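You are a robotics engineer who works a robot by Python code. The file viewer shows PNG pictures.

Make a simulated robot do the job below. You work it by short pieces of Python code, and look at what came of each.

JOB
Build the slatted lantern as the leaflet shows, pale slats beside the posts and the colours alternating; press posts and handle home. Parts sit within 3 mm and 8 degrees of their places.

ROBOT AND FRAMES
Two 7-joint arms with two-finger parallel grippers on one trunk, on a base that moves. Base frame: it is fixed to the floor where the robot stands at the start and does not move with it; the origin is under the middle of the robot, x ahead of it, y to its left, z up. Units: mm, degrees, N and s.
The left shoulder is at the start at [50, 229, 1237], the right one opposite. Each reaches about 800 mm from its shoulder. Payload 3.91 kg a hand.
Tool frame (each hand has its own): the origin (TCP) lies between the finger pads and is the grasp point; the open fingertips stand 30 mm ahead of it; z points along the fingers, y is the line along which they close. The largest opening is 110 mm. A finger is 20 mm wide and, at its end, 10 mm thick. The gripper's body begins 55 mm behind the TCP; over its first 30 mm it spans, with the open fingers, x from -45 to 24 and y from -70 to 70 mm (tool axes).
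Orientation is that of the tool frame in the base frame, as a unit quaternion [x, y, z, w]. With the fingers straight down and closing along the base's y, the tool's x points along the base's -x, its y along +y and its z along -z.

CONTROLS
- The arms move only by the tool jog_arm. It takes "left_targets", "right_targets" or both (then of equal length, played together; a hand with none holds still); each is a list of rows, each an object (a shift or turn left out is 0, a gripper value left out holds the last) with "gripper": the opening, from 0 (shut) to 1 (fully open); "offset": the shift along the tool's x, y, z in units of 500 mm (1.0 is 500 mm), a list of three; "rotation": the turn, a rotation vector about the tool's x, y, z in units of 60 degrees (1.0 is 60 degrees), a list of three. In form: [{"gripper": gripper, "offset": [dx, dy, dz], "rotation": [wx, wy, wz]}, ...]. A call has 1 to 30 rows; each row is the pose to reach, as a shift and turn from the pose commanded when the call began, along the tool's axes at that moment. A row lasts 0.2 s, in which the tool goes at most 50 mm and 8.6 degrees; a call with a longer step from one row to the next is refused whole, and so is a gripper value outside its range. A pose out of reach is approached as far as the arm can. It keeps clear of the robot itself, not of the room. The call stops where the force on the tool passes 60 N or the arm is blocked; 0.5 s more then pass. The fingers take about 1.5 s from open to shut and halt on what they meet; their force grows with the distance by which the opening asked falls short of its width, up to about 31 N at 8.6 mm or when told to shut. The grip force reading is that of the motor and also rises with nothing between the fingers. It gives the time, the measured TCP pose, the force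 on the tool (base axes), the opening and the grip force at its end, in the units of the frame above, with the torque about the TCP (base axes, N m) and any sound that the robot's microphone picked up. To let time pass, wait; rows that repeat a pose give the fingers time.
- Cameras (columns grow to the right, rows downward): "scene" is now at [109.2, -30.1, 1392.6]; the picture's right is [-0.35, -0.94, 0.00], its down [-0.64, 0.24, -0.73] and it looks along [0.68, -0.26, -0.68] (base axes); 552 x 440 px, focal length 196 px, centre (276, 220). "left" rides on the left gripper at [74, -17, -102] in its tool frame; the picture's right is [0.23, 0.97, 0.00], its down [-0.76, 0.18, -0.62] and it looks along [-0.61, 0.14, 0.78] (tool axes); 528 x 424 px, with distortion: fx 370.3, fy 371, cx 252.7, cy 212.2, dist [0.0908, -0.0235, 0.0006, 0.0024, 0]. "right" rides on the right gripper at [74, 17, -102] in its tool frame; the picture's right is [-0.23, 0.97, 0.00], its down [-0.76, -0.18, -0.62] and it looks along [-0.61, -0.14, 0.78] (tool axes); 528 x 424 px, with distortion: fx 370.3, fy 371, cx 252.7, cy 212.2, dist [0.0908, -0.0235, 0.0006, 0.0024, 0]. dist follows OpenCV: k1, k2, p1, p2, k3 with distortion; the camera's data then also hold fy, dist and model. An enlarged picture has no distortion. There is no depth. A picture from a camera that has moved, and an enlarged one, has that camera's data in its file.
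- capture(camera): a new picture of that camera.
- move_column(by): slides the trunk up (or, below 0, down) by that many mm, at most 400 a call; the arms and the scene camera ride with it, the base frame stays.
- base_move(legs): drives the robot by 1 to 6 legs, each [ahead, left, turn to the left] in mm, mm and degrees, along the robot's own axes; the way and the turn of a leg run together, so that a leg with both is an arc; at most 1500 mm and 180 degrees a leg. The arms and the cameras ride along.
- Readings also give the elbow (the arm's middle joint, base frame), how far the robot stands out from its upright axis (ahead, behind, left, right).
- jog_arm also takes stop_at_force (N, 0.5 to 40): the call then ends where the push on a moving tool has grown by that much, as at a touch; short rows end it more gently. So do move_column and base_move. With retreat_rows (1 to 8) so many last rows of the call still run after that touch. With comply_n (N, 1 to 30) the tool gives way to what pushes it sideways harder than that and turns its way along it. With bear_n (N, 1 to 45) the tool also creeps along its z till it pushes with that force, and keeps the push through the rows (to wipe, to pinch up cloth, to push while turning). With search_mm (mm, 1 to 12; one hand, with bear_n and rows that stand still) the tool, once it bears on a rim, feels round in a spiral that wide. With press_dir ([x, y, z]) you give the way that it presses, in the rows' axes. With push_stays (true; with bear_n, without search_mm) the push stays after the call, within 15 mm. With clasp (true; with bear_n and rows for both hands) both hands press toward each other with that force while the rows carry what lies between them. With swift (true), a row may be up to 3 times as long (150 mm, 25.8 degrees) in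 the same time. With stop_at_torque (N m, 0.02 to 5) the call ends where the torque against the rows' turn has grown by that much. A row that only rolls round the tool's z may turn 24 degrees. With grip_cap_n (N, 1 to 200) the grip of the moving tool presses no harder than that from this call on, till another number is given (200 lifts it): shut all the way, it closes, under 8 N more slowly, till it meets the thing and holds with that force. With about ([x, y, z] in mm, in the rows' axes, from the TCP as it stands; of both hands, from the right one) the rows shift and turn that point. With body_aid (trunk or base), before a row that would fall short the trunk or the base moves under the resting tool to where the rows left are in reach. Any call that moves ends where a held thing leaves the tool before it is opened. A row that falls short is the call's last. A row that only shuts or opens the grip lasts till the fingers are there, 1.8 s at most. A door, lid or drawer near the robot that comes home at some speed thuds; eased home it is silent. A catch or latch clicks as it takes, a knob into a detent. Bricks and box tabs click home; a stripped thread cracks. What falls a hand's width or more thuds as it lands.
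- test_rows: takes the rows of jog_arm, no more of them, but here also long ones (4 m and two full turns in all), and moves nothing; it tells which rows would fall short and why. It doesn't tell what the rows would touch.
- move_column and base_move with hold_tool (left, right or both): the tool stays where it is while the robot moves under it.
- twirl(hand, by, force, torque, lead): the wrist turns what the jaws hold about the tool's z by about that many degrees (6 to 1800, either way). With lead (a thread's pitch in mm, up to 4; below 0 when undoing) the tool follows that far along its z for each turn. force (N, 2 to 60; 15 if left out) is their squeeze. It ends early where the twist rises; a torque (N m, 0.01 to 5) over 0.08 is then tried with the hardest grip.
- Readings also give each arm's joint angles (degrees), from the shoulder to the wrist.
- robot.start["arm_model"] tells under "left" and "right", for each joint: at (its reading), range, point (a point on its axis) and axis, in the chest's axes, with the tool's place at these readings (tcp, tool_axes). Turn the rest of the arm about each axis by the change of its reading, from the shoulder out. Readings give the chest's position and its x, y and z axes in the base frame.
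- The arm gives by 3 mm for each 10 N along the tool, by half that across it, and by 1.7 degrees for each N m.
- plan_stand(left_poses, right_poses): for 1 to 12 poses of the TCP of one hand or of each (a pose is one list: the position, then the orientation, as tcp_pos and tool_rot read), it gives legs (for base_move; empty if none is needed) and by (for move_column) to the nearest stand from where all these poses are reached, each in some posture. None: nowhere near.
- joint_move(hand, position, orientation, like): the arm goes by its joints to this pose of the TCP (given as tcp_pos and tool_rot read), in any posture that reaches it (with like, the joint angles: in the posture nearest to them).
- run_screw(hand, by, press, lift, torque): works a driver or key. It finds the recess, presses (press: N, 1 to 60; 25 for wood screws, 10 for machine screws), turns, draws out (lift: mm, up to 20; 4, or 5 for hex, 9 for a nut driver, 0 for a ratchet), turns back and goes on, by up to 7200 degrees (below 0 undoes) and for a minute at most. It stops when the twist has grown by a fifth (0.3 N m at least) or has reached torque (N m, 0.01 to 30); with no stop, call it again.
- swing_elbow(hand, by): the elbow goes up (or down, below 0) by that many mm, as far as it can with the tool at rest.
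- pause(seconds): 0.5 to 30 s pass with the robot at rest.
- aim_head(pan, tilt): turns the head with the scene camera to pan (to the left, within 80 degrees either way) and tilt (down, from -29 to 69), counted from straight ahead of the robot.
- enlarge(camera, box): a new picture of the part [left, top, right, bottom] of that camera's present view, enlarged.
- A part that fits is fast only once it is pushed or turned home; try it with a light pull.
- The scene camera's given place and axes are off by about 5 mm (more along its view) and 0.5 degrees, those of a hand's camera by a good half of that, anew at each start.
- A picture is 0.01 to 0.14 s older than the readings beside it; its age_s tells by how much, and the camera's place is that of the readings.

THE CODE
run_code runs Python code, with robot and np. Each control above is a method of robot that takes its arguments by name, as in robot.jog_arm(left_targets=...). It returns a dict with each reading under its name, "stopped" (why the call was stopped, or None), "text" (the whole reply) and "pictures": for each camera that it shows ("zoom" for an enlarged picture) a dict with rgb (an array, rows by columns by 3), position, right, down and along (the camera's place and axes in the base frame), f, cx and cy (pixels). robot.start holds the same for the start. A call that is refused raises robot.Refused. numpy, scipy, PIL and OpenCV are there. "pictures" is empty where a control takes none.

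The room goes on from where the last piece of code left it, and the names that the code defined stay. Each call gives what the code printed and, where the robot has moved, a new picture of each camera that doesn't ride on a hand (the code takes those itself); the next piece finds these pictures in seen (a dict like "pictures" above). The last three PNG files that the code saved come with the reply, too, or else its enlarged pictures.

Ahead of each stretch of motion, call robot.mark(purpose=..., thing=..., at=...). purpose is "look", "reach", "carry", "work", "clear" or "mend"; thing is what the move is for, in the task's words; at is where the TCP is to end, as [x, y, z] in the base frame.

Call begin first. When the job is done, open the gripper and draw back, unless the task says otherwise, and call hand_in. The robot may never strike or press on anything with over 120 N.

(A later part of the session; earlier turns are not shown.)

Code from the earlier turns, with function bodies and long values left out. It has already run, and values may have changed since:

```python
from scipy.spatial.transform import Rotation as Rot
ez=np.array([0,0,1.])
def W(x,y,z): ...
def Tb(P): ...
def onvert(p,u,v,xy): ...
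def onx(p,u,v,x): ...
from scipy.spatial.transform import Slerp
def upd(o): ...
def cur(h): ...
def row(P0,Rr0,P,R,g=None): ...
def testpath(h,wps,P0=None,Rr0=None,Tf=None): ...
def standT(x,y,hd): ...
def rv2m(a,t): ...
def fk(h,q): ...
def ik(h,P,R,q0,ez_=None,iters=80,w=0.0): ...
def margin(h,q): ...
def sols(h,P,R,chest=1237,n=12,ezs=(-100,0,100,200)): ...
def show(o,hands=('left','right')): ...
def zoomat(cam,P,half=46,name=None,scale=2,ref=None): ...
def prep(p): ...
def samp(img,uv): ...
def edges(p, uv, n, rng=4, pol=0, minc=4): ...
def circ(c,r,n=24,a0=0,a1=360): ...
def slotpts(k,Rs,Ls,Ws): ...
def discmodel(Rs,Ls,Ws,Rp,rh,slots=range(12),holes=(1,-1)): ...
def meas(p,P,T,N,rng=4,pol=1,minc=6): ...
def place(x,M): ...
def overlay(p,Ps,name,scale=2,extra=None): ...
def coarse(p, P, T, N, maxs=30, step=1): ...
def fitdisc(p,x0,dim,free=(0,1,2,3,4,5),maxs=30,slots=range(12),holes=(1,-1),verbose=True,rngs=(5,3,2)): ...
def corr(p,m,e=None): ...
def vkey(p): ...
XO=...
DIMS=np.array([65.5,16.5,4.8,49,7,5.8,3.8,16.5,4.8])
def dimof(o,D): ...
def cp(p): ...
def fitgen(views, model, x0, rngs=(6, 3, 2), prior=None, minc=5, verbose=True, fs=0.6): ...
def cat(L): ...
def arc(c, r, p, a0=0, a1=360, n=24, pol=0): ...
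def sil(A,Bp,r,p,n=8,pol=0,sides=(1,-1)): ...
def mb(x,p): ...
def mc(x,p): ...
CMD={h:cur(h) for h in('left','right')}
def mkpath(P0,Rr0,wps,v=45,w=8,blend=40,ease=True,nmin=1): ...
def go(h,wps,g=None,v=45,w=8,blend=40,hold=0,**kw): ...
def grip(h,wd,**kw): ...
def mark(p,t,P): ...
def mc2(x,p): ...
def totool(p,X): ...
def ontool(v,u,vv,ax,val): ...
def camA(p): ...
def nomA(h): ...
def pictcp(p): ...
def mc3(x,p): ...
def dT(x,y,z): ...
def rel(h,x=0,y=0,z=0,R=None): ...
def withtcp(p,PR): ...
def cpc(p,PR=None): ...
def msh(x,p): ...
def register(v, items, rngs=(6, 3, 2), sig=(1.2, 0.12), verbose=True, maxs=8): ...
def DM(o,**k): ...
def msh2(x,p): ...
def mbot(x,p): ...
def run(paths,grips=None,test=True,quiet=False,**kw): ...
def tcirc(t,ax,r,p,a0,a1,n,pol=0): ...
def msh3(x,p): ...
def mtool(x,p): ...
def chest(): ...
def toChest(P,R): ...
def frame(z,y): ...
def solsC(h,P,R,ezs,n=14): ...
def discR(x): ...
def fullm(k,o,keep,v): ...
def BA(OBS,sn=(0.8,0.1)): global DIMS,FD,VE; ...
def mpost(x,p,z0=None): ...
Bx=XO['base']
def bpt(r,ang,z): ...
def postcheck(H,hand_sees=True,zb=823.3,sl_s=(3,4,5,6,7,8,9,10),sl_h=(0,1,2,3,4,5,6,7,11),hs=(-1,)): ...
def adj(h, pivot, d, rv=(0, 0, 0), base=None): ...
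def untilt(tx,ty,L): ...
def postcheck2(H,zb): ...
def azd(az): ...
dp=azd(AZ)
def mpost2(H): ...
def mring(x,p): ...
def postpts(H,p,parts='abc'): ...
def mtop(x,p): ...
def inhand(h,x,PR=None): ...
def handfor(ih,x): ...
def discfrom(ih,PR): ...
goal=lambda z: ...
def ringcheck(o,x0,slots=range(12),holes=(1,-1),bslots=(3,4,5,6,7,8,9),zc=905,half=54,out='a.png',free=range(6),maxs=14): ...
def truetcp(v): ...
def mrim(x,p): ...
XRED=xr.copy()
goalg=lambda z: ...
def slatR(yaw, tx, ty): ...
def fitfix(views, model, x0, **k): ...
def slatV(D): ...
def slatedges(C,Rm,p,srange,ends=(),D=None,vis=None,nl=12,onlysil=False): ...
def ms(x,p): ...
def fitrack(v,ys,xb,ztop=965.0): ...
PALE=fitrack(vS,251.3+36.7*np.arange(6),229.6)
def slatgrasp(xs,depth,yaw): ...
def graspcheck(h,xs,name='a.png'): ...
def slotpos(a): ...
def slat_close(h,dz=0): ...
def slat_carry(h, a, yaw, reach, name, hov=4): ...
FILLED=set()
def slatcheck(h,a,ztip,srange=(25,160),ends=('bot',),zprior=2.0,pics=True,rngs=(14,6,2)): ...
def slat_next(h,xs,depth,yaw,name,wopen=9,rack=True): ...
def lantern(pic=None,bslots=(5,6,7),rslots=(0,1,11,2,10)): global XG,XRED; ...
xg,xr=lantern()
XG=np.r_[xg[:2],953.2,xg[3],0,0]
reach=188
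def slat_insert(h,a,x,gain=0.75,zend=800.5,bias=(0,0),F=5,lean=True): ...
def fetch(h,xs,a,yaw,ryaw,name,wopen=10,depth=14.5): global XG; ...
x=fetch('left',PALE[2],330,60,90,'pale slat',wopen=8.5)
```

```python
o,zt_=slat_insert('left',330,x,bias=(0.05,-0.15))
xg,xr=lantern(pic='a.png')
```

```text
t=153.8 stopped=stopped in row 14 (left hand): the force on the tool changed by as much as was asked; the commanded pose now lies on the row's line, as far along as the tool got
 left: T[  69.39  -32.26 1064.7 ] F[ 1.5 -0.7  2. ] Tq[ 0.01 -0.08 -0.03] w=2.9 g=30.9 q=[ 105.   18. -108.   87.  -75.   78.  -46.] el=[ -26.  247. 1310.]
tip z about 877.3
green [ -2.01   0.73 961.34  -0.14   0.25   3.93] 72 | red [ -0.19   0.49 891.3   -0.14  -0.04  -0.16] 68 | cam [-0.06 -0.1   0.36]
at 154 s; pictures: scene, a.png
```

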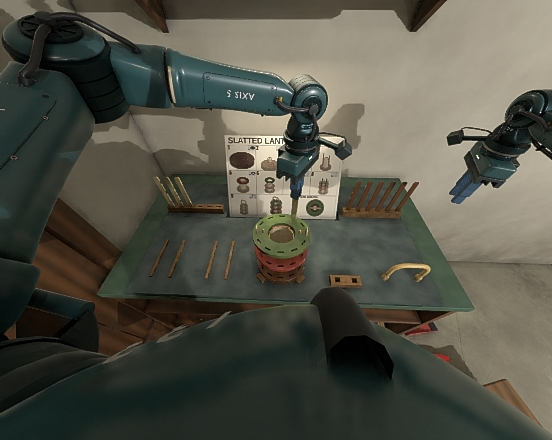

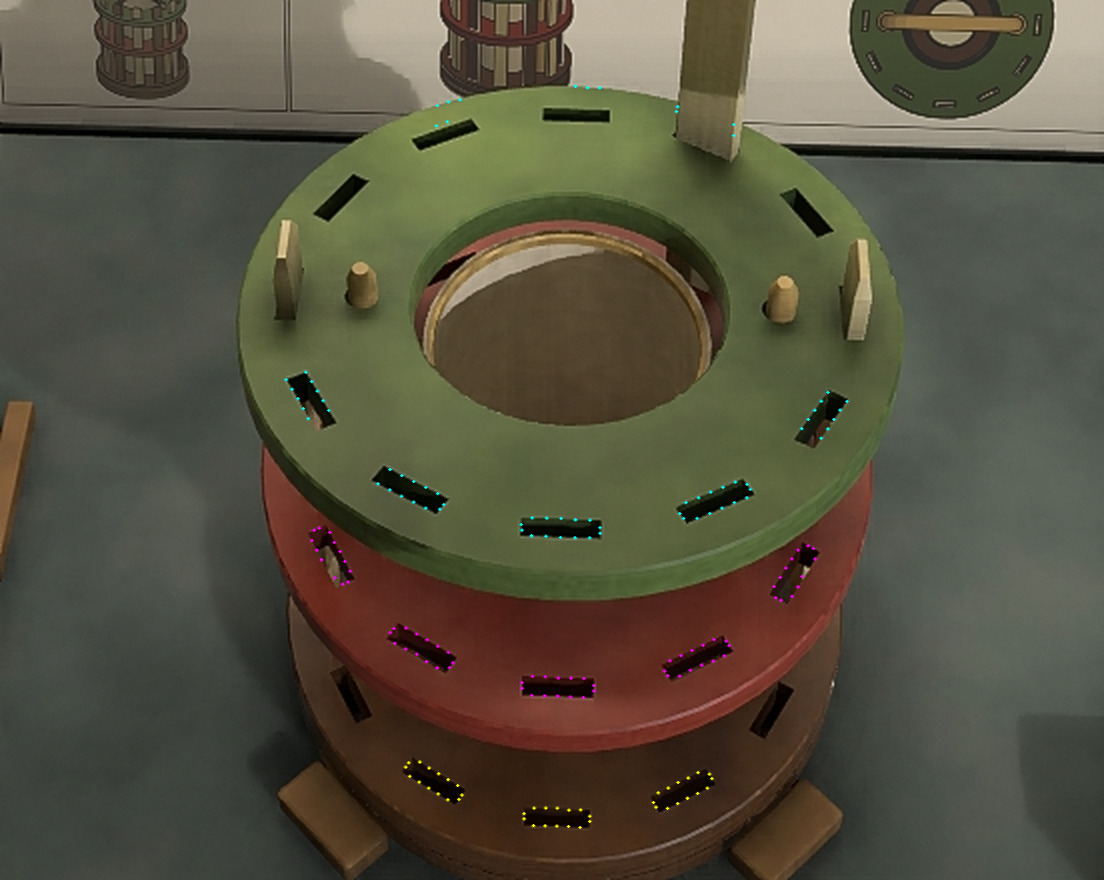

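```python
def lantern(pic=None,bslots=(5,6,7),rslots=(0,1,11,2,10),gskip=(),tilts=(0,),rtilts=(0,),gslots=None):
    z=zoomat('scene',W(13,2,890),half=48); vs=register(cp(z),[(XO['base'],DM('base',slots=[k for k in bslots if k not in FILLED],holes=()))],verbose=False)
    gs=gslots or [k for k in range(12) if k not in FILLED and k not in gskip]; rs=[k for k in rslots if (k+6)%12 not in FILLED]
    xg,m=max([fitdisc(vs,XG+[t*0.15,0,abs(t)*0.09,0,0,t],dimof('green',DIMS),slots=gs,holes=(),maxs=4,verbose=False) for t in tilts],key=lambda r:r[1][2].sum())
    xr,m2=max([fitdisc(vs,XRED+[0,0,abs(t)*0.12,0,0,t],dimof('red',DIMS),slots=rs,holes=(),maxs=0,free=(0,1,3,4,5),verbose=False) for t in rtilts],key=lambda r:r[1][2].sum())
    print('green',xg-[Bx[0],Bx[1],0,Bx[3],0,0],m[2].sum(),'/',14*len(gs),'| red',xr-[Bx[0],Bx[1],0,Bx[3]+180,0,0],m2[2].sum(),'/',14*len(rs),'| cam',vs['e'][:3])
    if pic: overlay(vs,[m[0][m[2]],m2[0][m2[2]],vs['m'][0][vs['m'][2]]],pic)
    return xg,xr
xg,xr=lantern(pic='a.png',gskip=(11,),tilts=(2,4,6,8))
z=zoomat('left',slotpos(330),half=120,name='b.png')
```

```text
green [  0.45   0.59 953.7   -0.23  -0.     6.81] 125 / 126 | red [ -0.17   0.47 891.3   -0.14  -0.05  -0.22] 68 / 70 | cam [-0.06 -0.11  0.35]
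at 154 s; pictures: a.png, b.png
```

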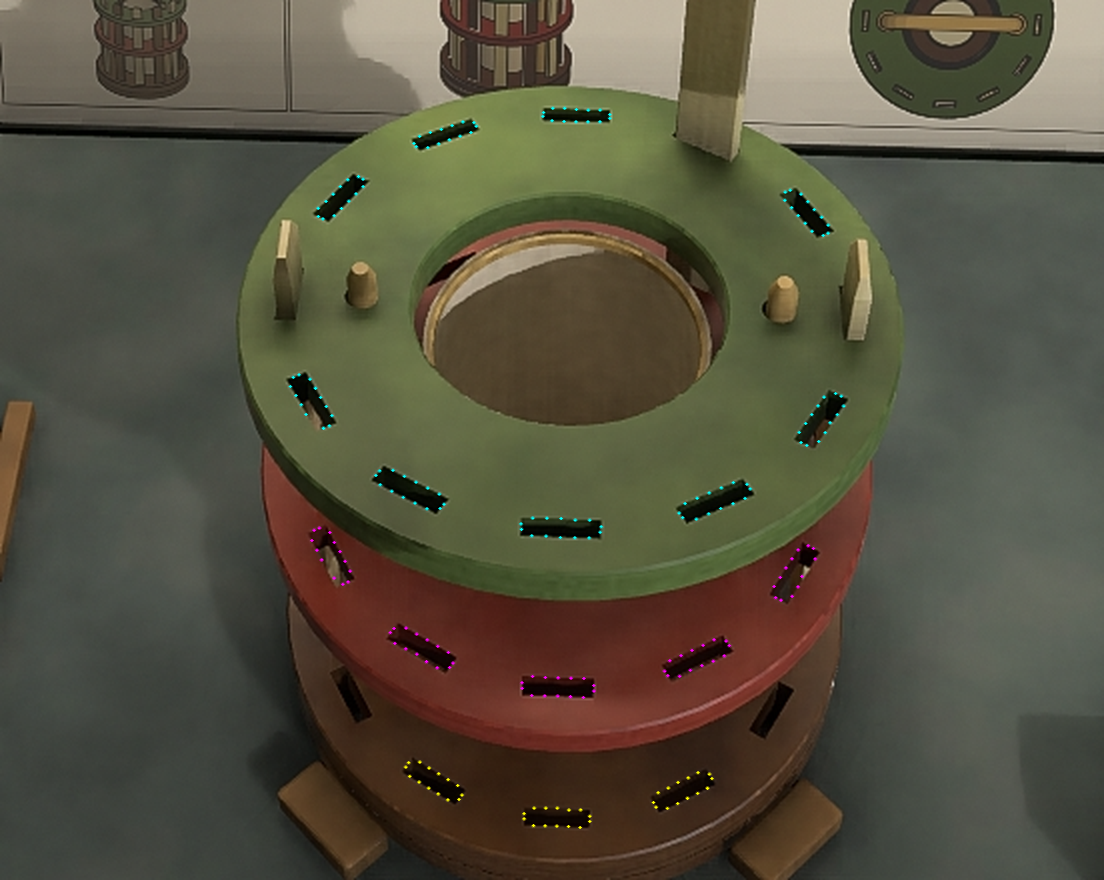

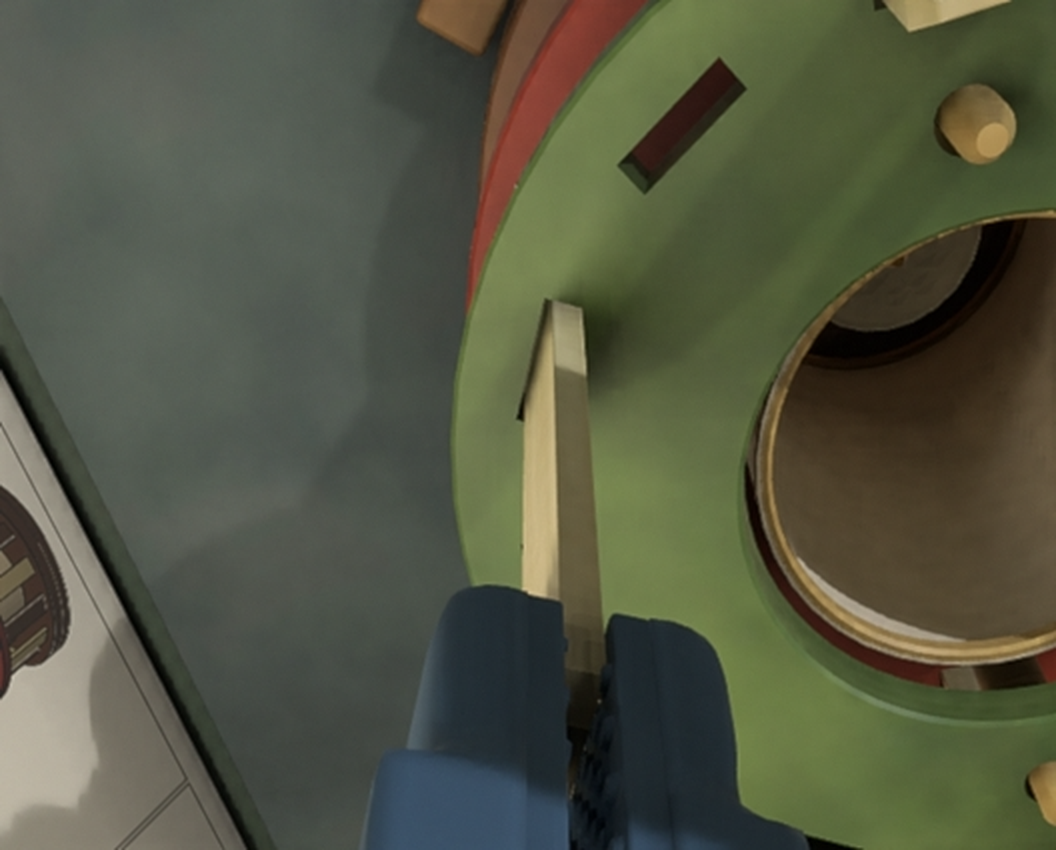

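```python
Rp=frame(dp,ez); Bc=W(Bx[0],Bx[1],0)
P0,R0_=CMD['right']; sl=Slerp([0,1],Rot.concatenate([R0_,Rp]))
Fover=928.0; Funder=906.5
pre=Bc-135*dp+ez*Fover
wps=[(W(-20,-270,1010),sl(0.5)),(pre-30*dp+ez*10,Rp),(pre,Rp,20)]
print(testpath('right',wps+[(Bc-92*dp+ez*Fover,Rp),(pre,Rp),(Bc-135*dp+ez*Funder,Rp),(Bc-92*dp+ez*Funder,Rp)],*CMD['right']))
mark('mend','pale slat',CMD['left'][0]+ez*6.5)
o=run({'left':[rel('left',0,0,z) for z in(1.5,3.2,5,6.3)]})
xg,xr=lantern(pic='a.png',gskip=(11,),tilts=(-2,0,2,4,6),rtilts=(-3,0,3))
```

```text
every row is in reach
 err left [-1.21 -0.37 -2.3 ] [-0.14  0.04 -0.49]
t=154.9 stopped=None
 left: T[  69.23  -33.39 1068.7 ] F[0.2 0.  0.5] Tq[-0.02  0.   -0.02] w=2.9 g=30.6 q=[ 105.   18. -108.   87.  -74.   78.  -46.] el=[ -27.  245. 1312.]
green [ -0.48   0.62 953.19  -0.12  -0.1    0.02] 126 / 126 | red [ -0.1    0.6  891.3    0.07   0.24  -0.21] 65 / 70 | cam [-0.07 -0.07  0.35]
at 155 s; pictures: scene, a.png
```

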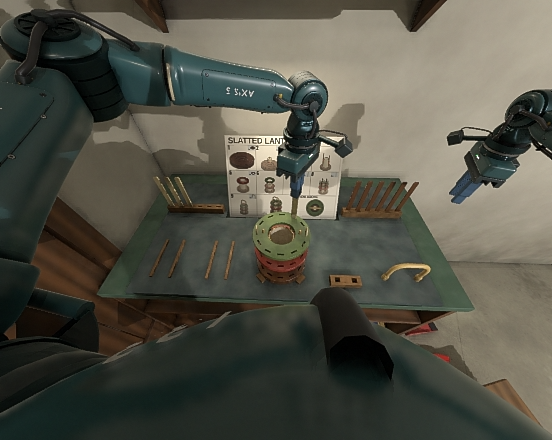

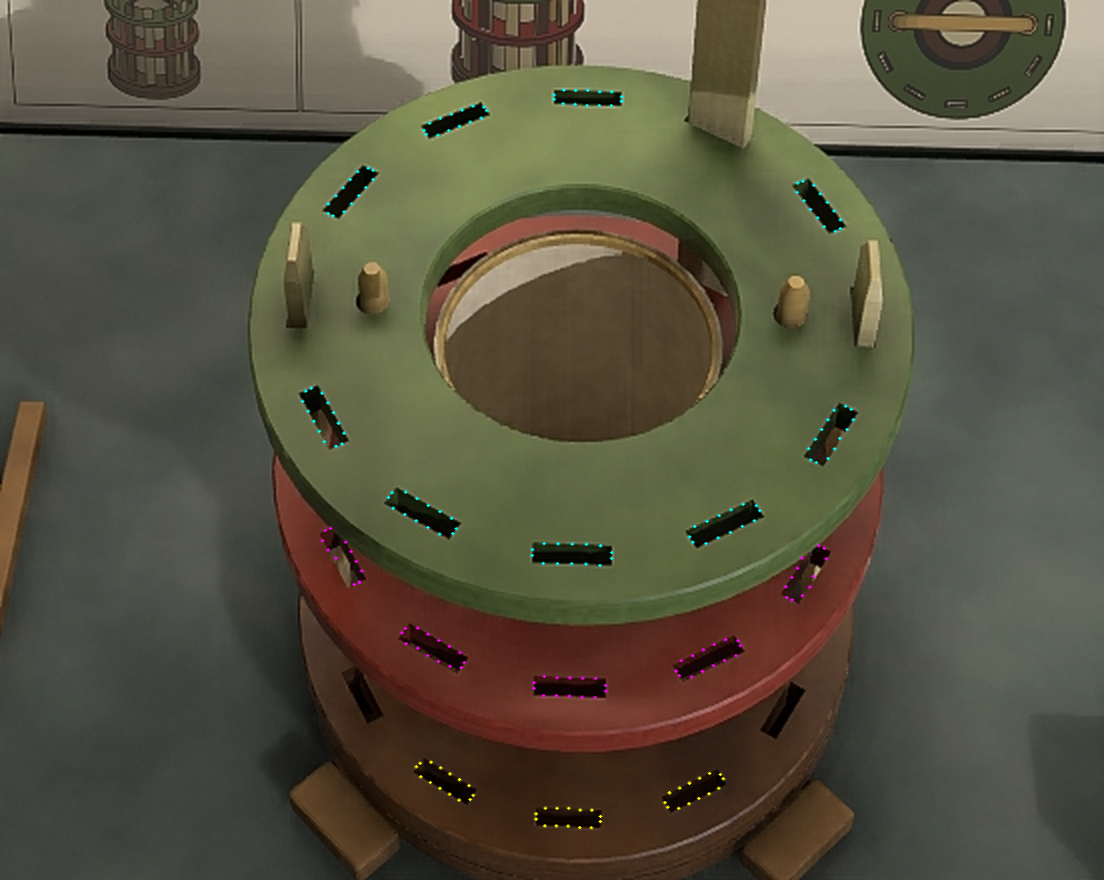

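```python
mark('reach','rings (to steady them)',Bc-92*dp+ez*Fover)
wps=[(W(-20,-270,1010),sl(0.5)),(pre-20*dp+ez*12,Rp),(Bc-100*dp+ez*(Fover+6),Rp,22),(Bc-92*dp+ez*(Fover+4),Rp,10)]
o=go('right',wps,g=52,blend=20)
zr=zoomat('right',Bc-70*dp+ez*922,half=200,name='a.png')
def fence_z(h,z,pic='b.png'):
    vv=cpc(z); c=W(Bx[0],Bx[1],0)
    def m(x,p):
        sg=1 if h=='right' else -1; a0,a1=(0,55) if h=='right' else (-55,0)
        return cat([arc(c+ez*(zz+x[0]),77.4,p,a0,a1,14) for zz in(952.6,943.8,890.7,881.9)])
    x=fitgen([vv],m,[0],rngs=(12,5,2),minc=3); overlay(vv,[m(x,vv)[0]],pic); print('hand is above its bookkeeping by',-x[0]); return -x[0]
dz=fence_z('right',zr)
```

```text
err right [0.42 1.75 1.5 ] [ 0.26 -0.   -0.18]
t=159.1 stopped=None
 right: T[-31.95 -76.61 933.5 ] F[ 0.8  0.5 -0.2] Tq[0.02 0.   0.02] w=51.6 g=0.0 q=[  46.   45.  -94.  102. -134.  -26.  -88.] el=[-277. -461. 1074.]
[-3.04] sd [0.06] n 39 inl 23 med 0.65
hand is above its bookkeeping by 3.0414927122647897
at 159 s; pictures: scene, a.png, b.png
```

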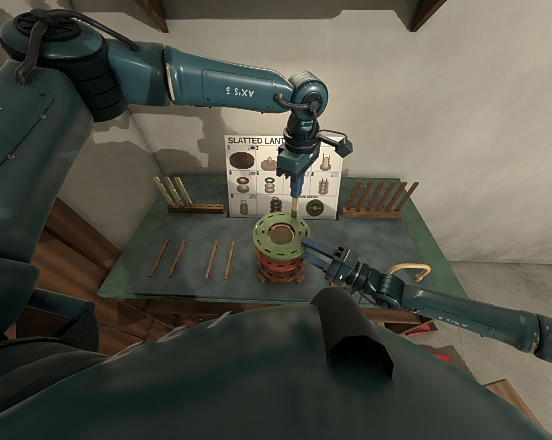

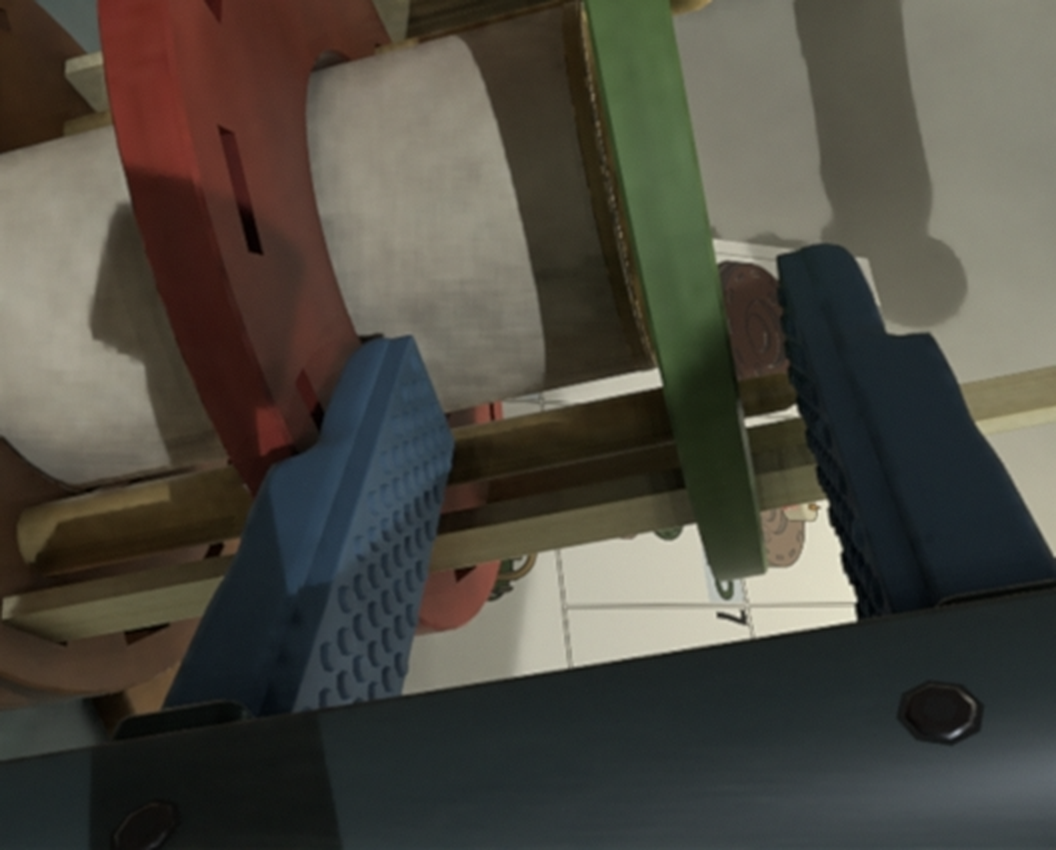

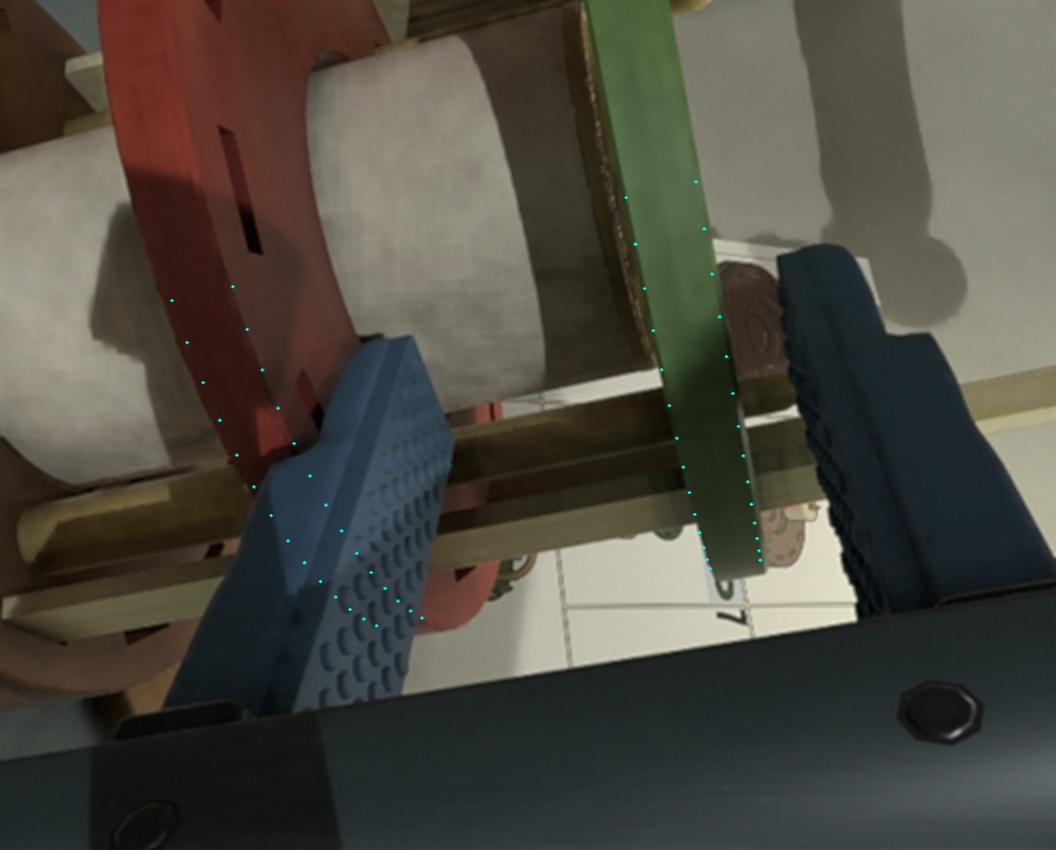

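```python
print(Tb(CMD['left'][0]),Tb(CMD['right'][0]))
print(Tb(cur('left')[0]),Tb(cur('right')[0]))
print(Fover,Funder)
```

```text
[  70.44  -33.02 1071.  ] [-32.37 -78.35 932.  ]
[  69.24  -33.49 1068.9 ] [-31.95 -76.61 933.5 ]
928.0 906.5
at 159 s; pictures: none, as the robot has not moved
```

```python
from PIL import Image
z=zoomat('scene',W(13,2,920),half=70,name='a.png')
o=robot.capture(camera='right'); Image.fromarray(o['pictures']['right']['rgb']).save('b.png')
o=robot.capture(camera='scene'); Image.fromarray(o['pictures']['scene']['rgb']).resize((1104,880)).save('c.png')
```

```text
at 159 s; pictures: a.png, b.png, c.png
```

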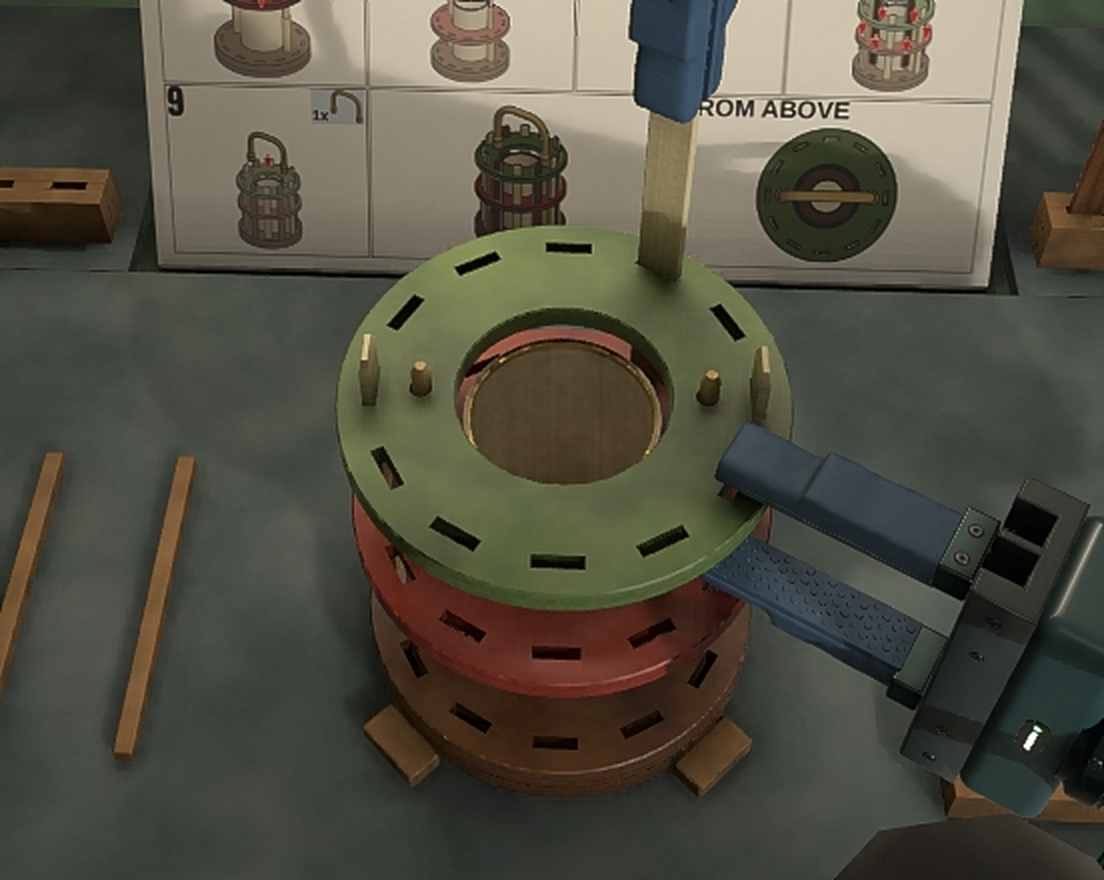

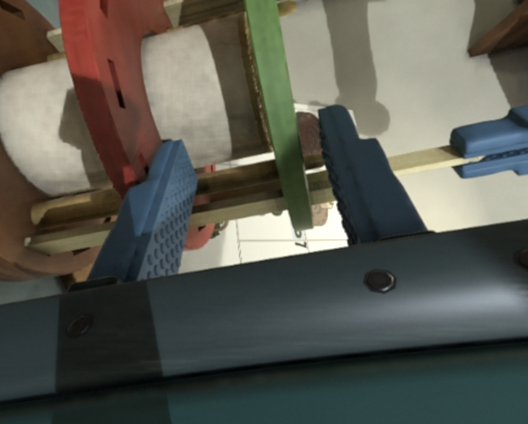

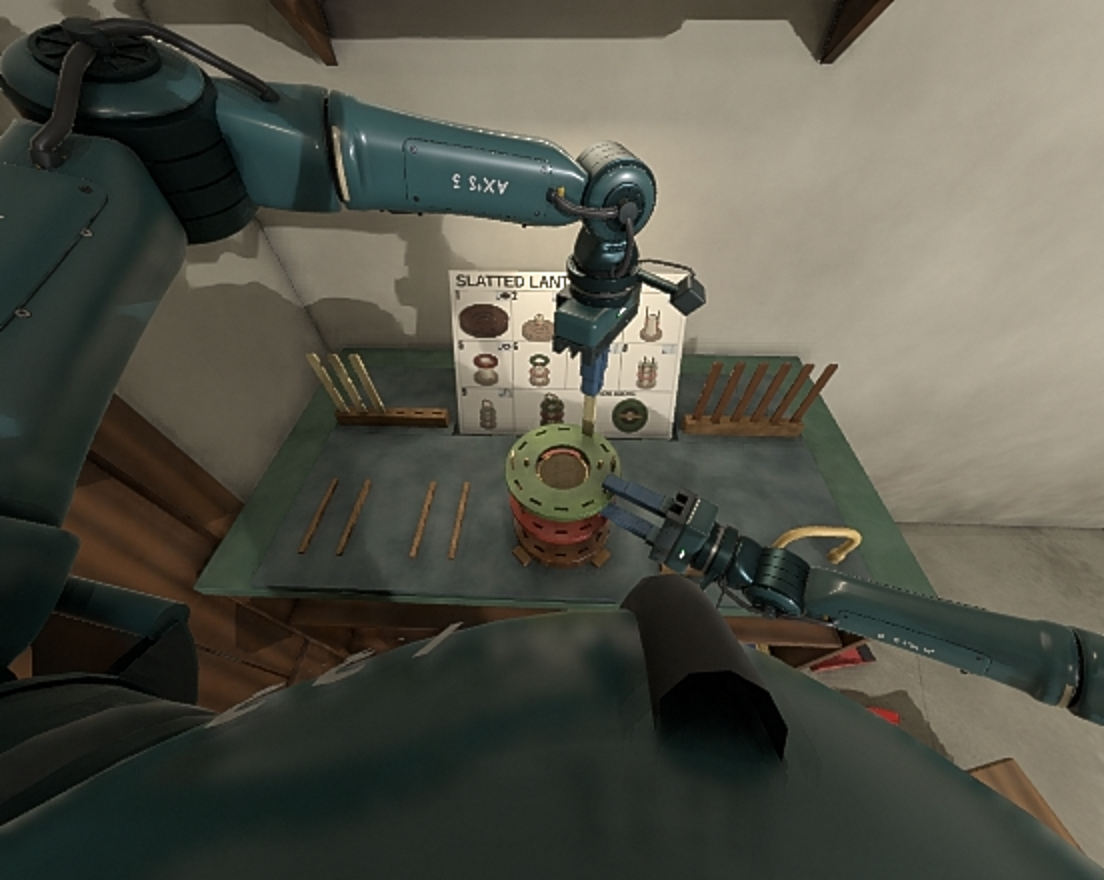

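```python
mark('work','green and red ring (steady them)',Bc-92*dp+ez*928)
o=run({'right':[rel('right',0,0,-2.5),rel('right',0,0,-4.8),rel('right',0,0,-6.2)]},stop_at_force=2.5)
dz=fence_z('right',zoomat('right',Bc-70*dp+ez*922,half=200))
print('true z',Tb(CMD['right'][0])[2]+dz)
z=zoomat('scene',W(13,2,920),half=70,name='a.png')
```

```text
err right [0.77 0.58 2.1 ] [ 0.26 -0.   -0.18]
t=160.2 stopped=None
 right: T[-31.6  -77.77 927.9 ] F[ 0.5  0.4 -0.5] Tq[ 0.03 -0.03  0.01] w=51.6 g=0.0 q=[  45.   44.  -95.  101. -134.  -26.  -88.] el=[-276. -459. 1071.]
[-3.23] sd [0.06] n 42 inl 22 med 0.98
hand is above its bookkeeping by 3.2307622734510697
true z 929.030762273451
at 160 s; pictures: scene, b.png, a.png
```

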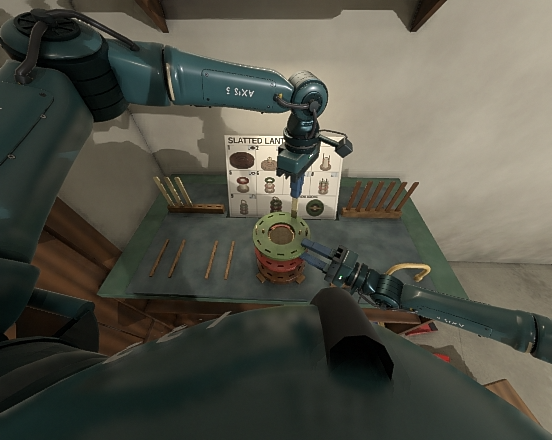

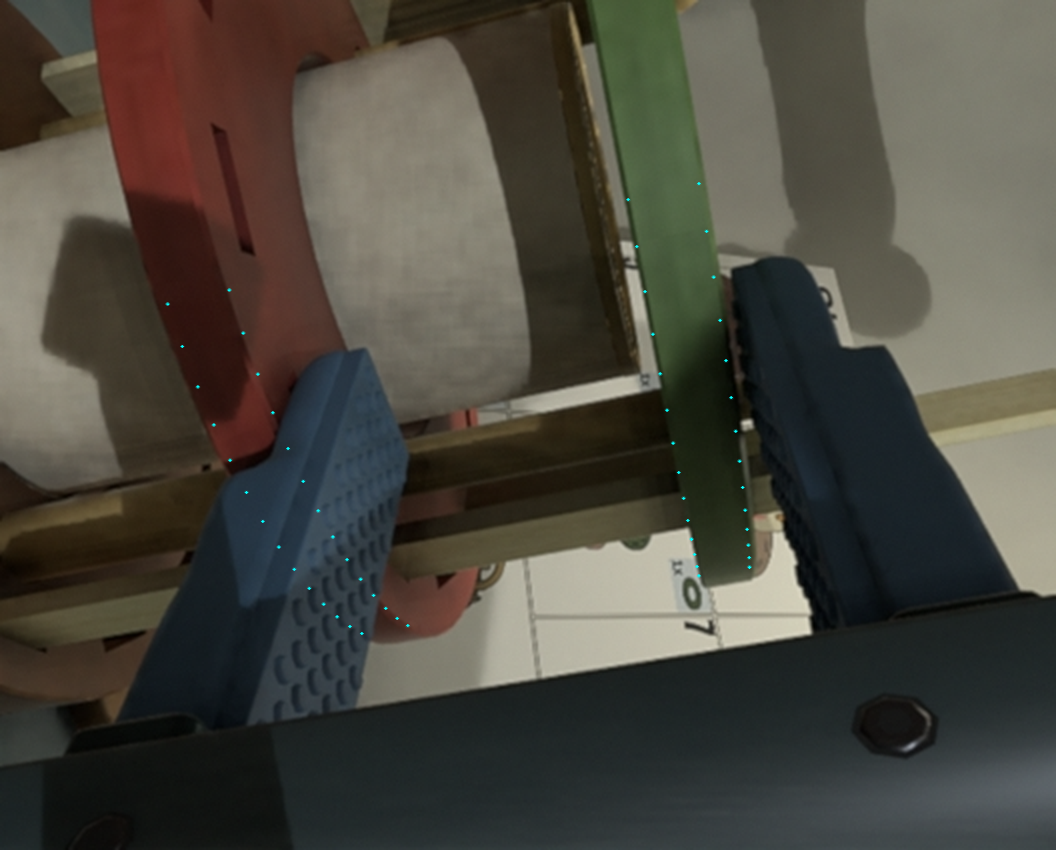

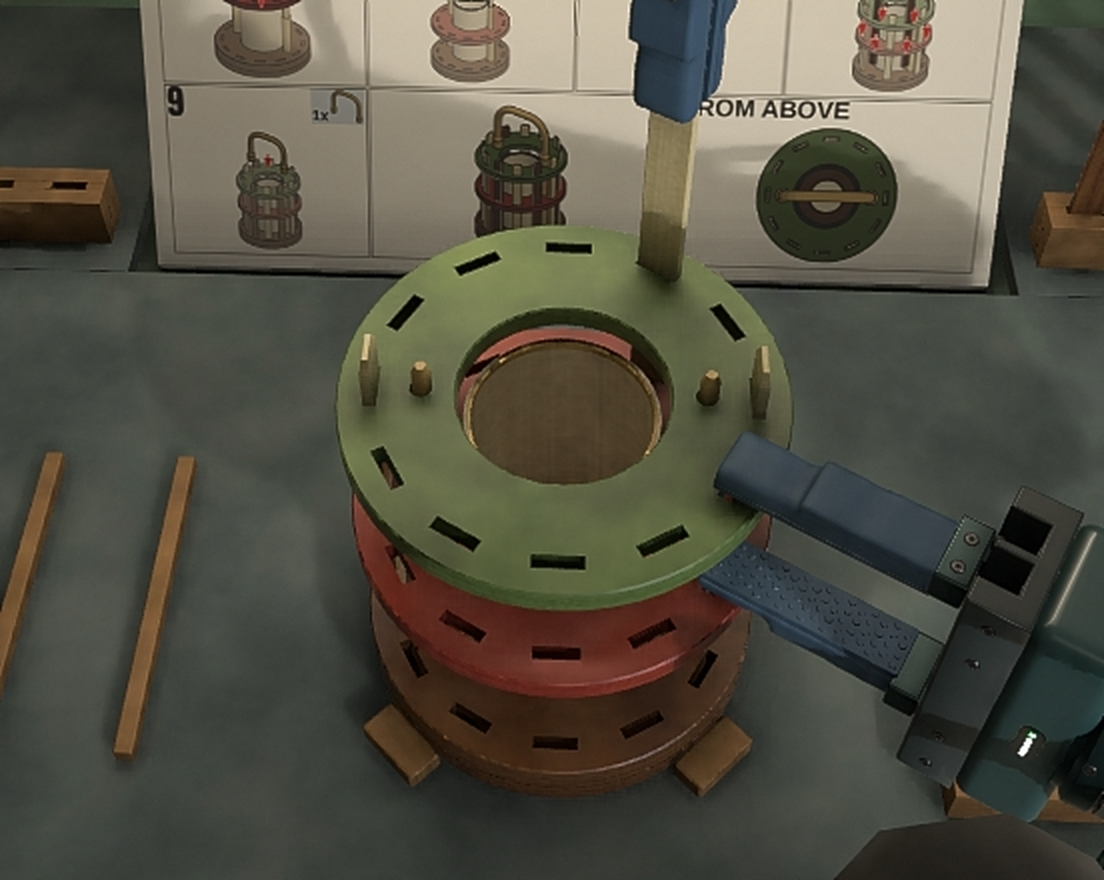

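```python
mark('carry','pale slat',slotpos(330)+ez*38)
z0=CMD['left'][0][2]; zt=z0-2.1-187.5; print('tip now',zt)
zs=[876,866,850,833,820,817,814.5,812,807,804.5,802.5,800.5]
o=run({'left':[rel('left',0,0,z-zt) for z in zs],'right':[rel('right',0,0,-0.7)]},stop_at_force=5)
print('tip about',cur('left')[0][2]-187.5)
xg,xr=lantern(pic='a.png',gskip=(8,11),rslots=(0,1,11,10))
```

```text
tip now 881.4000000000001
 err left [-1.63  0.59  1.1 ] [-0.09 -0.32 -0.44]
 err right [0.87 1.4  1.4 ] [ 0.26 -0.   -0.18]
t=164.5 stopped=None
 left: T[ 68.81 -32.43 991.2 ] F[0.5 0.4 5.3] Tq[ 0.   -0.09  0.01] w=2.9 g=30.6 q=[  98.   17. -112.   86.  -81.   72.  -44.] el=[ -19.  240. 1274.]
 right: T[-31.5  -76.96 926.5 ] F[-0.5 -0.1 -0.1] Tq[-0.02  0.   -0.01] w=51.6 g=0.0 q=[  45.   44.  -95.  101. -134.  -27.  -88.] el=[-276. -459. 1071.]
tip about 803.7
green [ -0.66   0.44 953.28  -0.18  -0.07  -0.01] 112 / 112 | red [ -0.1    0.62 891.3    0.01   0.25  -0.34] 51 / 56 | cam [-0.05 -0.07  0.35]
at 164 s; pictures: scene, a.png
```

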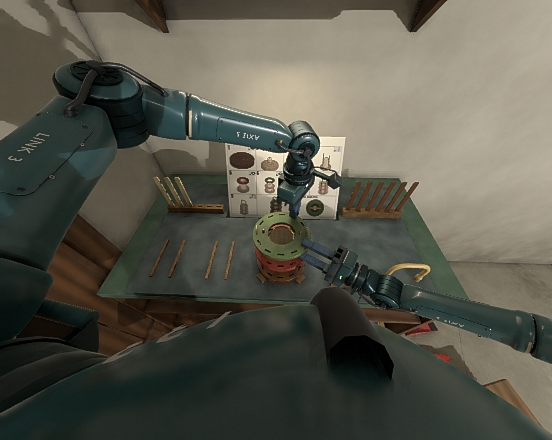

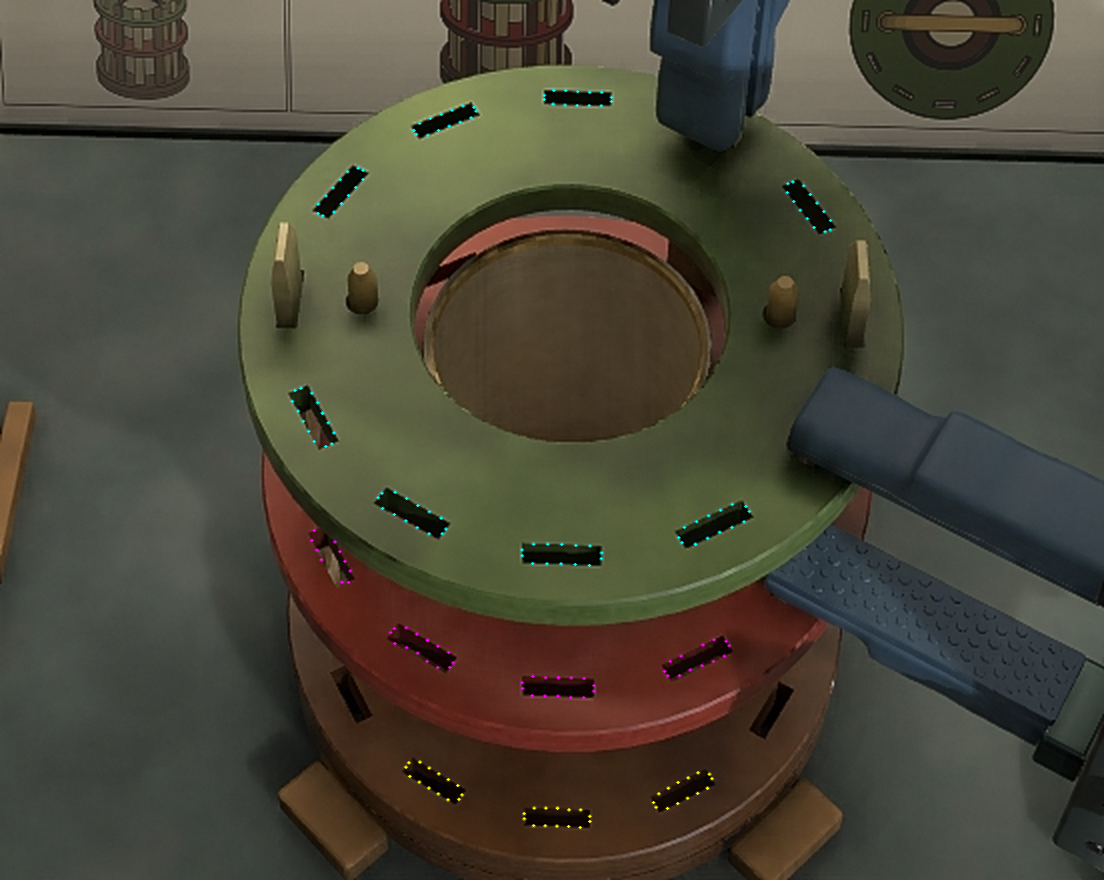

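```python
FILLED.add(11)
x=fetch('left',PALE[3],30,120,90,'pale slat')
```

```text
err left [ 1.17  0.02 -3.81] [ 0.16 -0.01 -0.37]
t=168.9 stopped=None
 left: T[230.58 362.56 976.7 ] F[-0.2  1.   0. ] Tq[-0.01 -0.02 -0.02] w=19.8 g=0.1 q=[  90.   45. -111.   45.  -75.   76.  -83.] el=[ -63.  383. 1233.]
[228.06 362.62 965.01  -0.09  -3.22   0.83] sd [0.19 0.65 0.1  0.23 0.18 0.51] n 42 inl 42 med 0.09
hand [229.41 362.54 980.51]
green [ -0.55   0.61 953.37  -0.15  -0.14   0.03] 112 / 126 | red [ -0.33   0.58 891.3   -0.1   -0.01   0.21] 58 / 70 | cam [-0.17 -0.07  0.27]
w 2.9 g 31.1 F [0.1, 0.3, -0.5]
 err left [-0.36  0.61 -2.7 ] [-0.  -0.  -0.5]
t=173.4 stopped=None
 left: T[  70.06   35.06 1142.  ] F[-0.2  0.5  0.1] Tq[ 0.01 -0.01  0.  ] w=2.9 g=31.3 q=[ 117.   29. -110.   93.  -67.   83.    8.] el=[ -56.  305. 1362.]
reg n 90 51 scene [ 0.35  0.1   0.19  0.02 -0.1  -0.08] hand [-0.11  0.21  3.22 -0.07 -0.13  0.23]
[ 69.65  35.44 956.93  28.8   -0.03   0.15] sd [0.04 0.04 0.13 0.14 0.12 0.11] n 114 inl 112 med 0.19
tip: radial -0.18 tangential 1.24 height 3.73 | lean/170: radial 0.05 tangential 0.15 | yaw -0.75
at 173 s; pictures: scene, c.png, a.png, b.png
```

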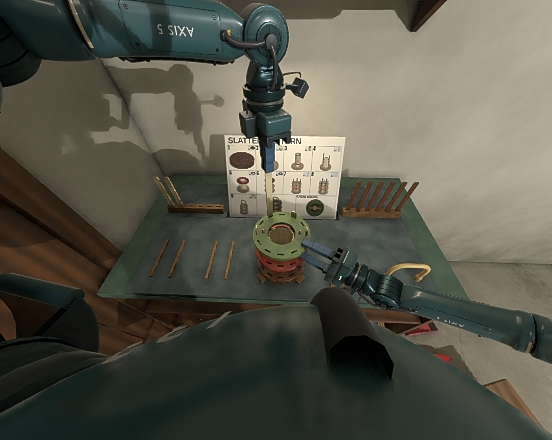

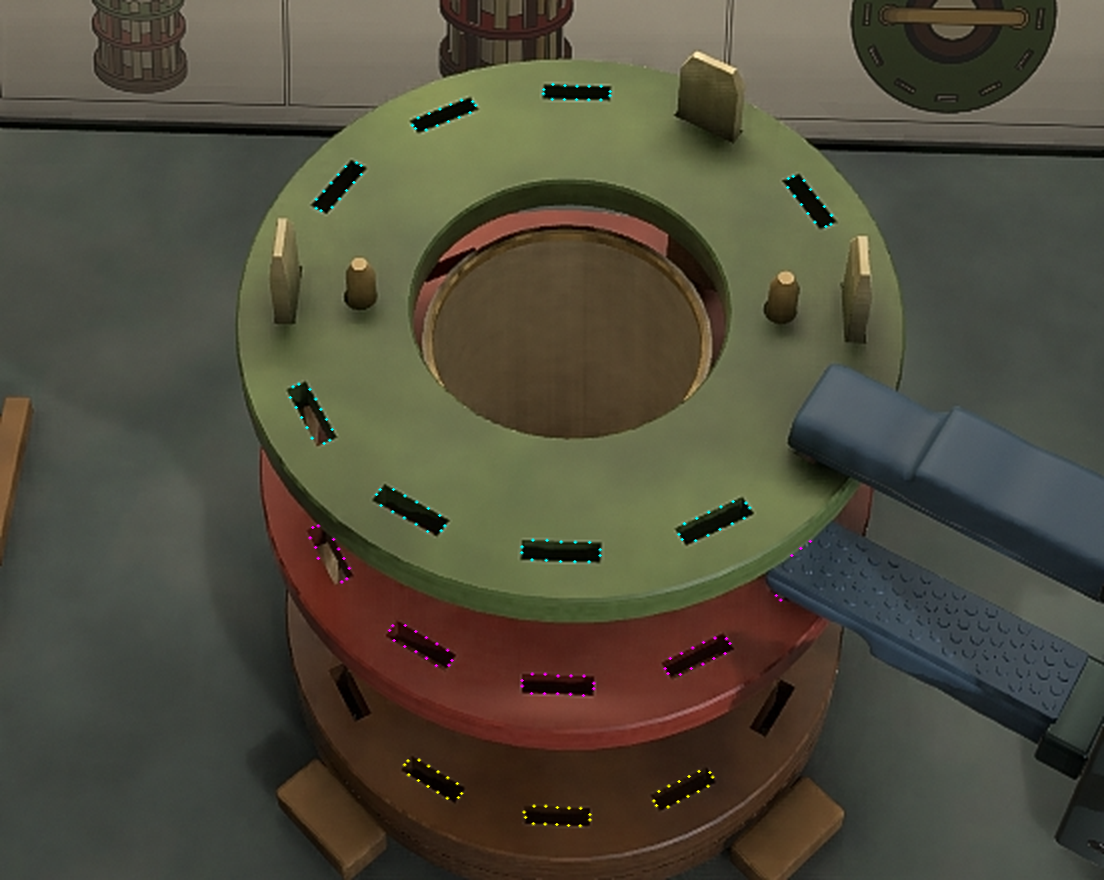

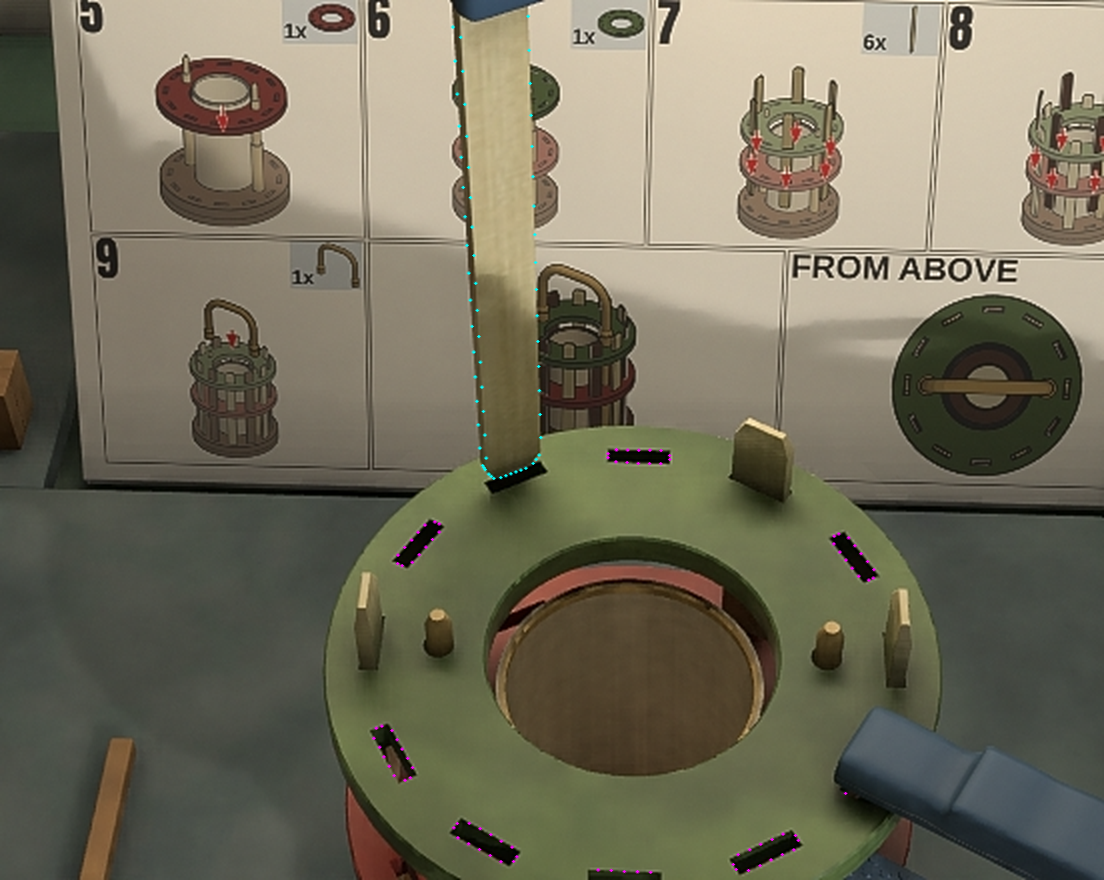

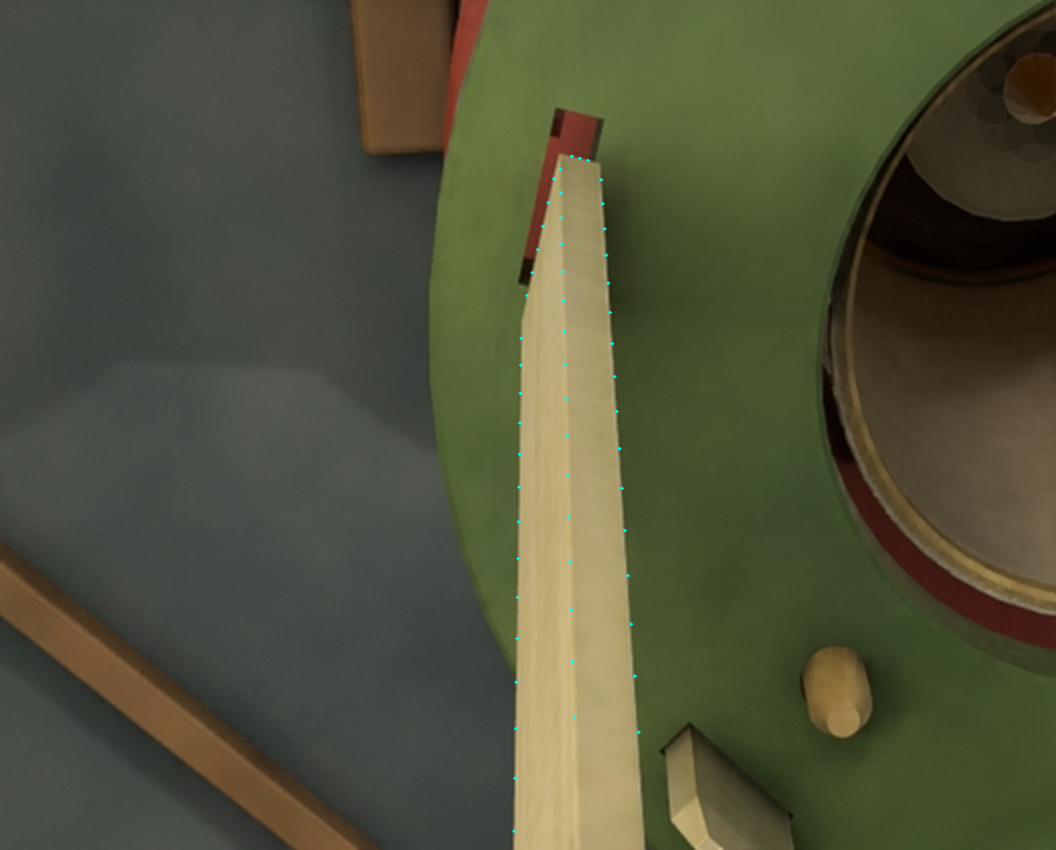

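```python
o,zt=slat_insert('left',30,x)
xg,xr=lantern(pic='a.png',gskip=(8,1),rslots=(0,1,11,10))
```

```text
err left [-1.26  0.01  0.43] [ 0.05 -0.07 -0.27]
t=181.4 stopped=None
 left: T[ 69.97  33.33 988.7 ] F[-0.5 -0.6  2.8] Tq[0.02 0.   0.02] w=2.9 g=30.9 q=[ 102.   27. -118.   94.  -80.   67.   13.] el=[ -31.  292. 1290.]
tip z about 800.9
green [ -0.48   0.49 953.26  -0.15  -0.1    0.01] 97 / 98 | red [ -0.28   0.48 891.3   -0.13  -0.05  -0.07] 52 / 56 | cam [-0.12 -0.09  0.31]
at 181 s; pictures: scene, a.png
```

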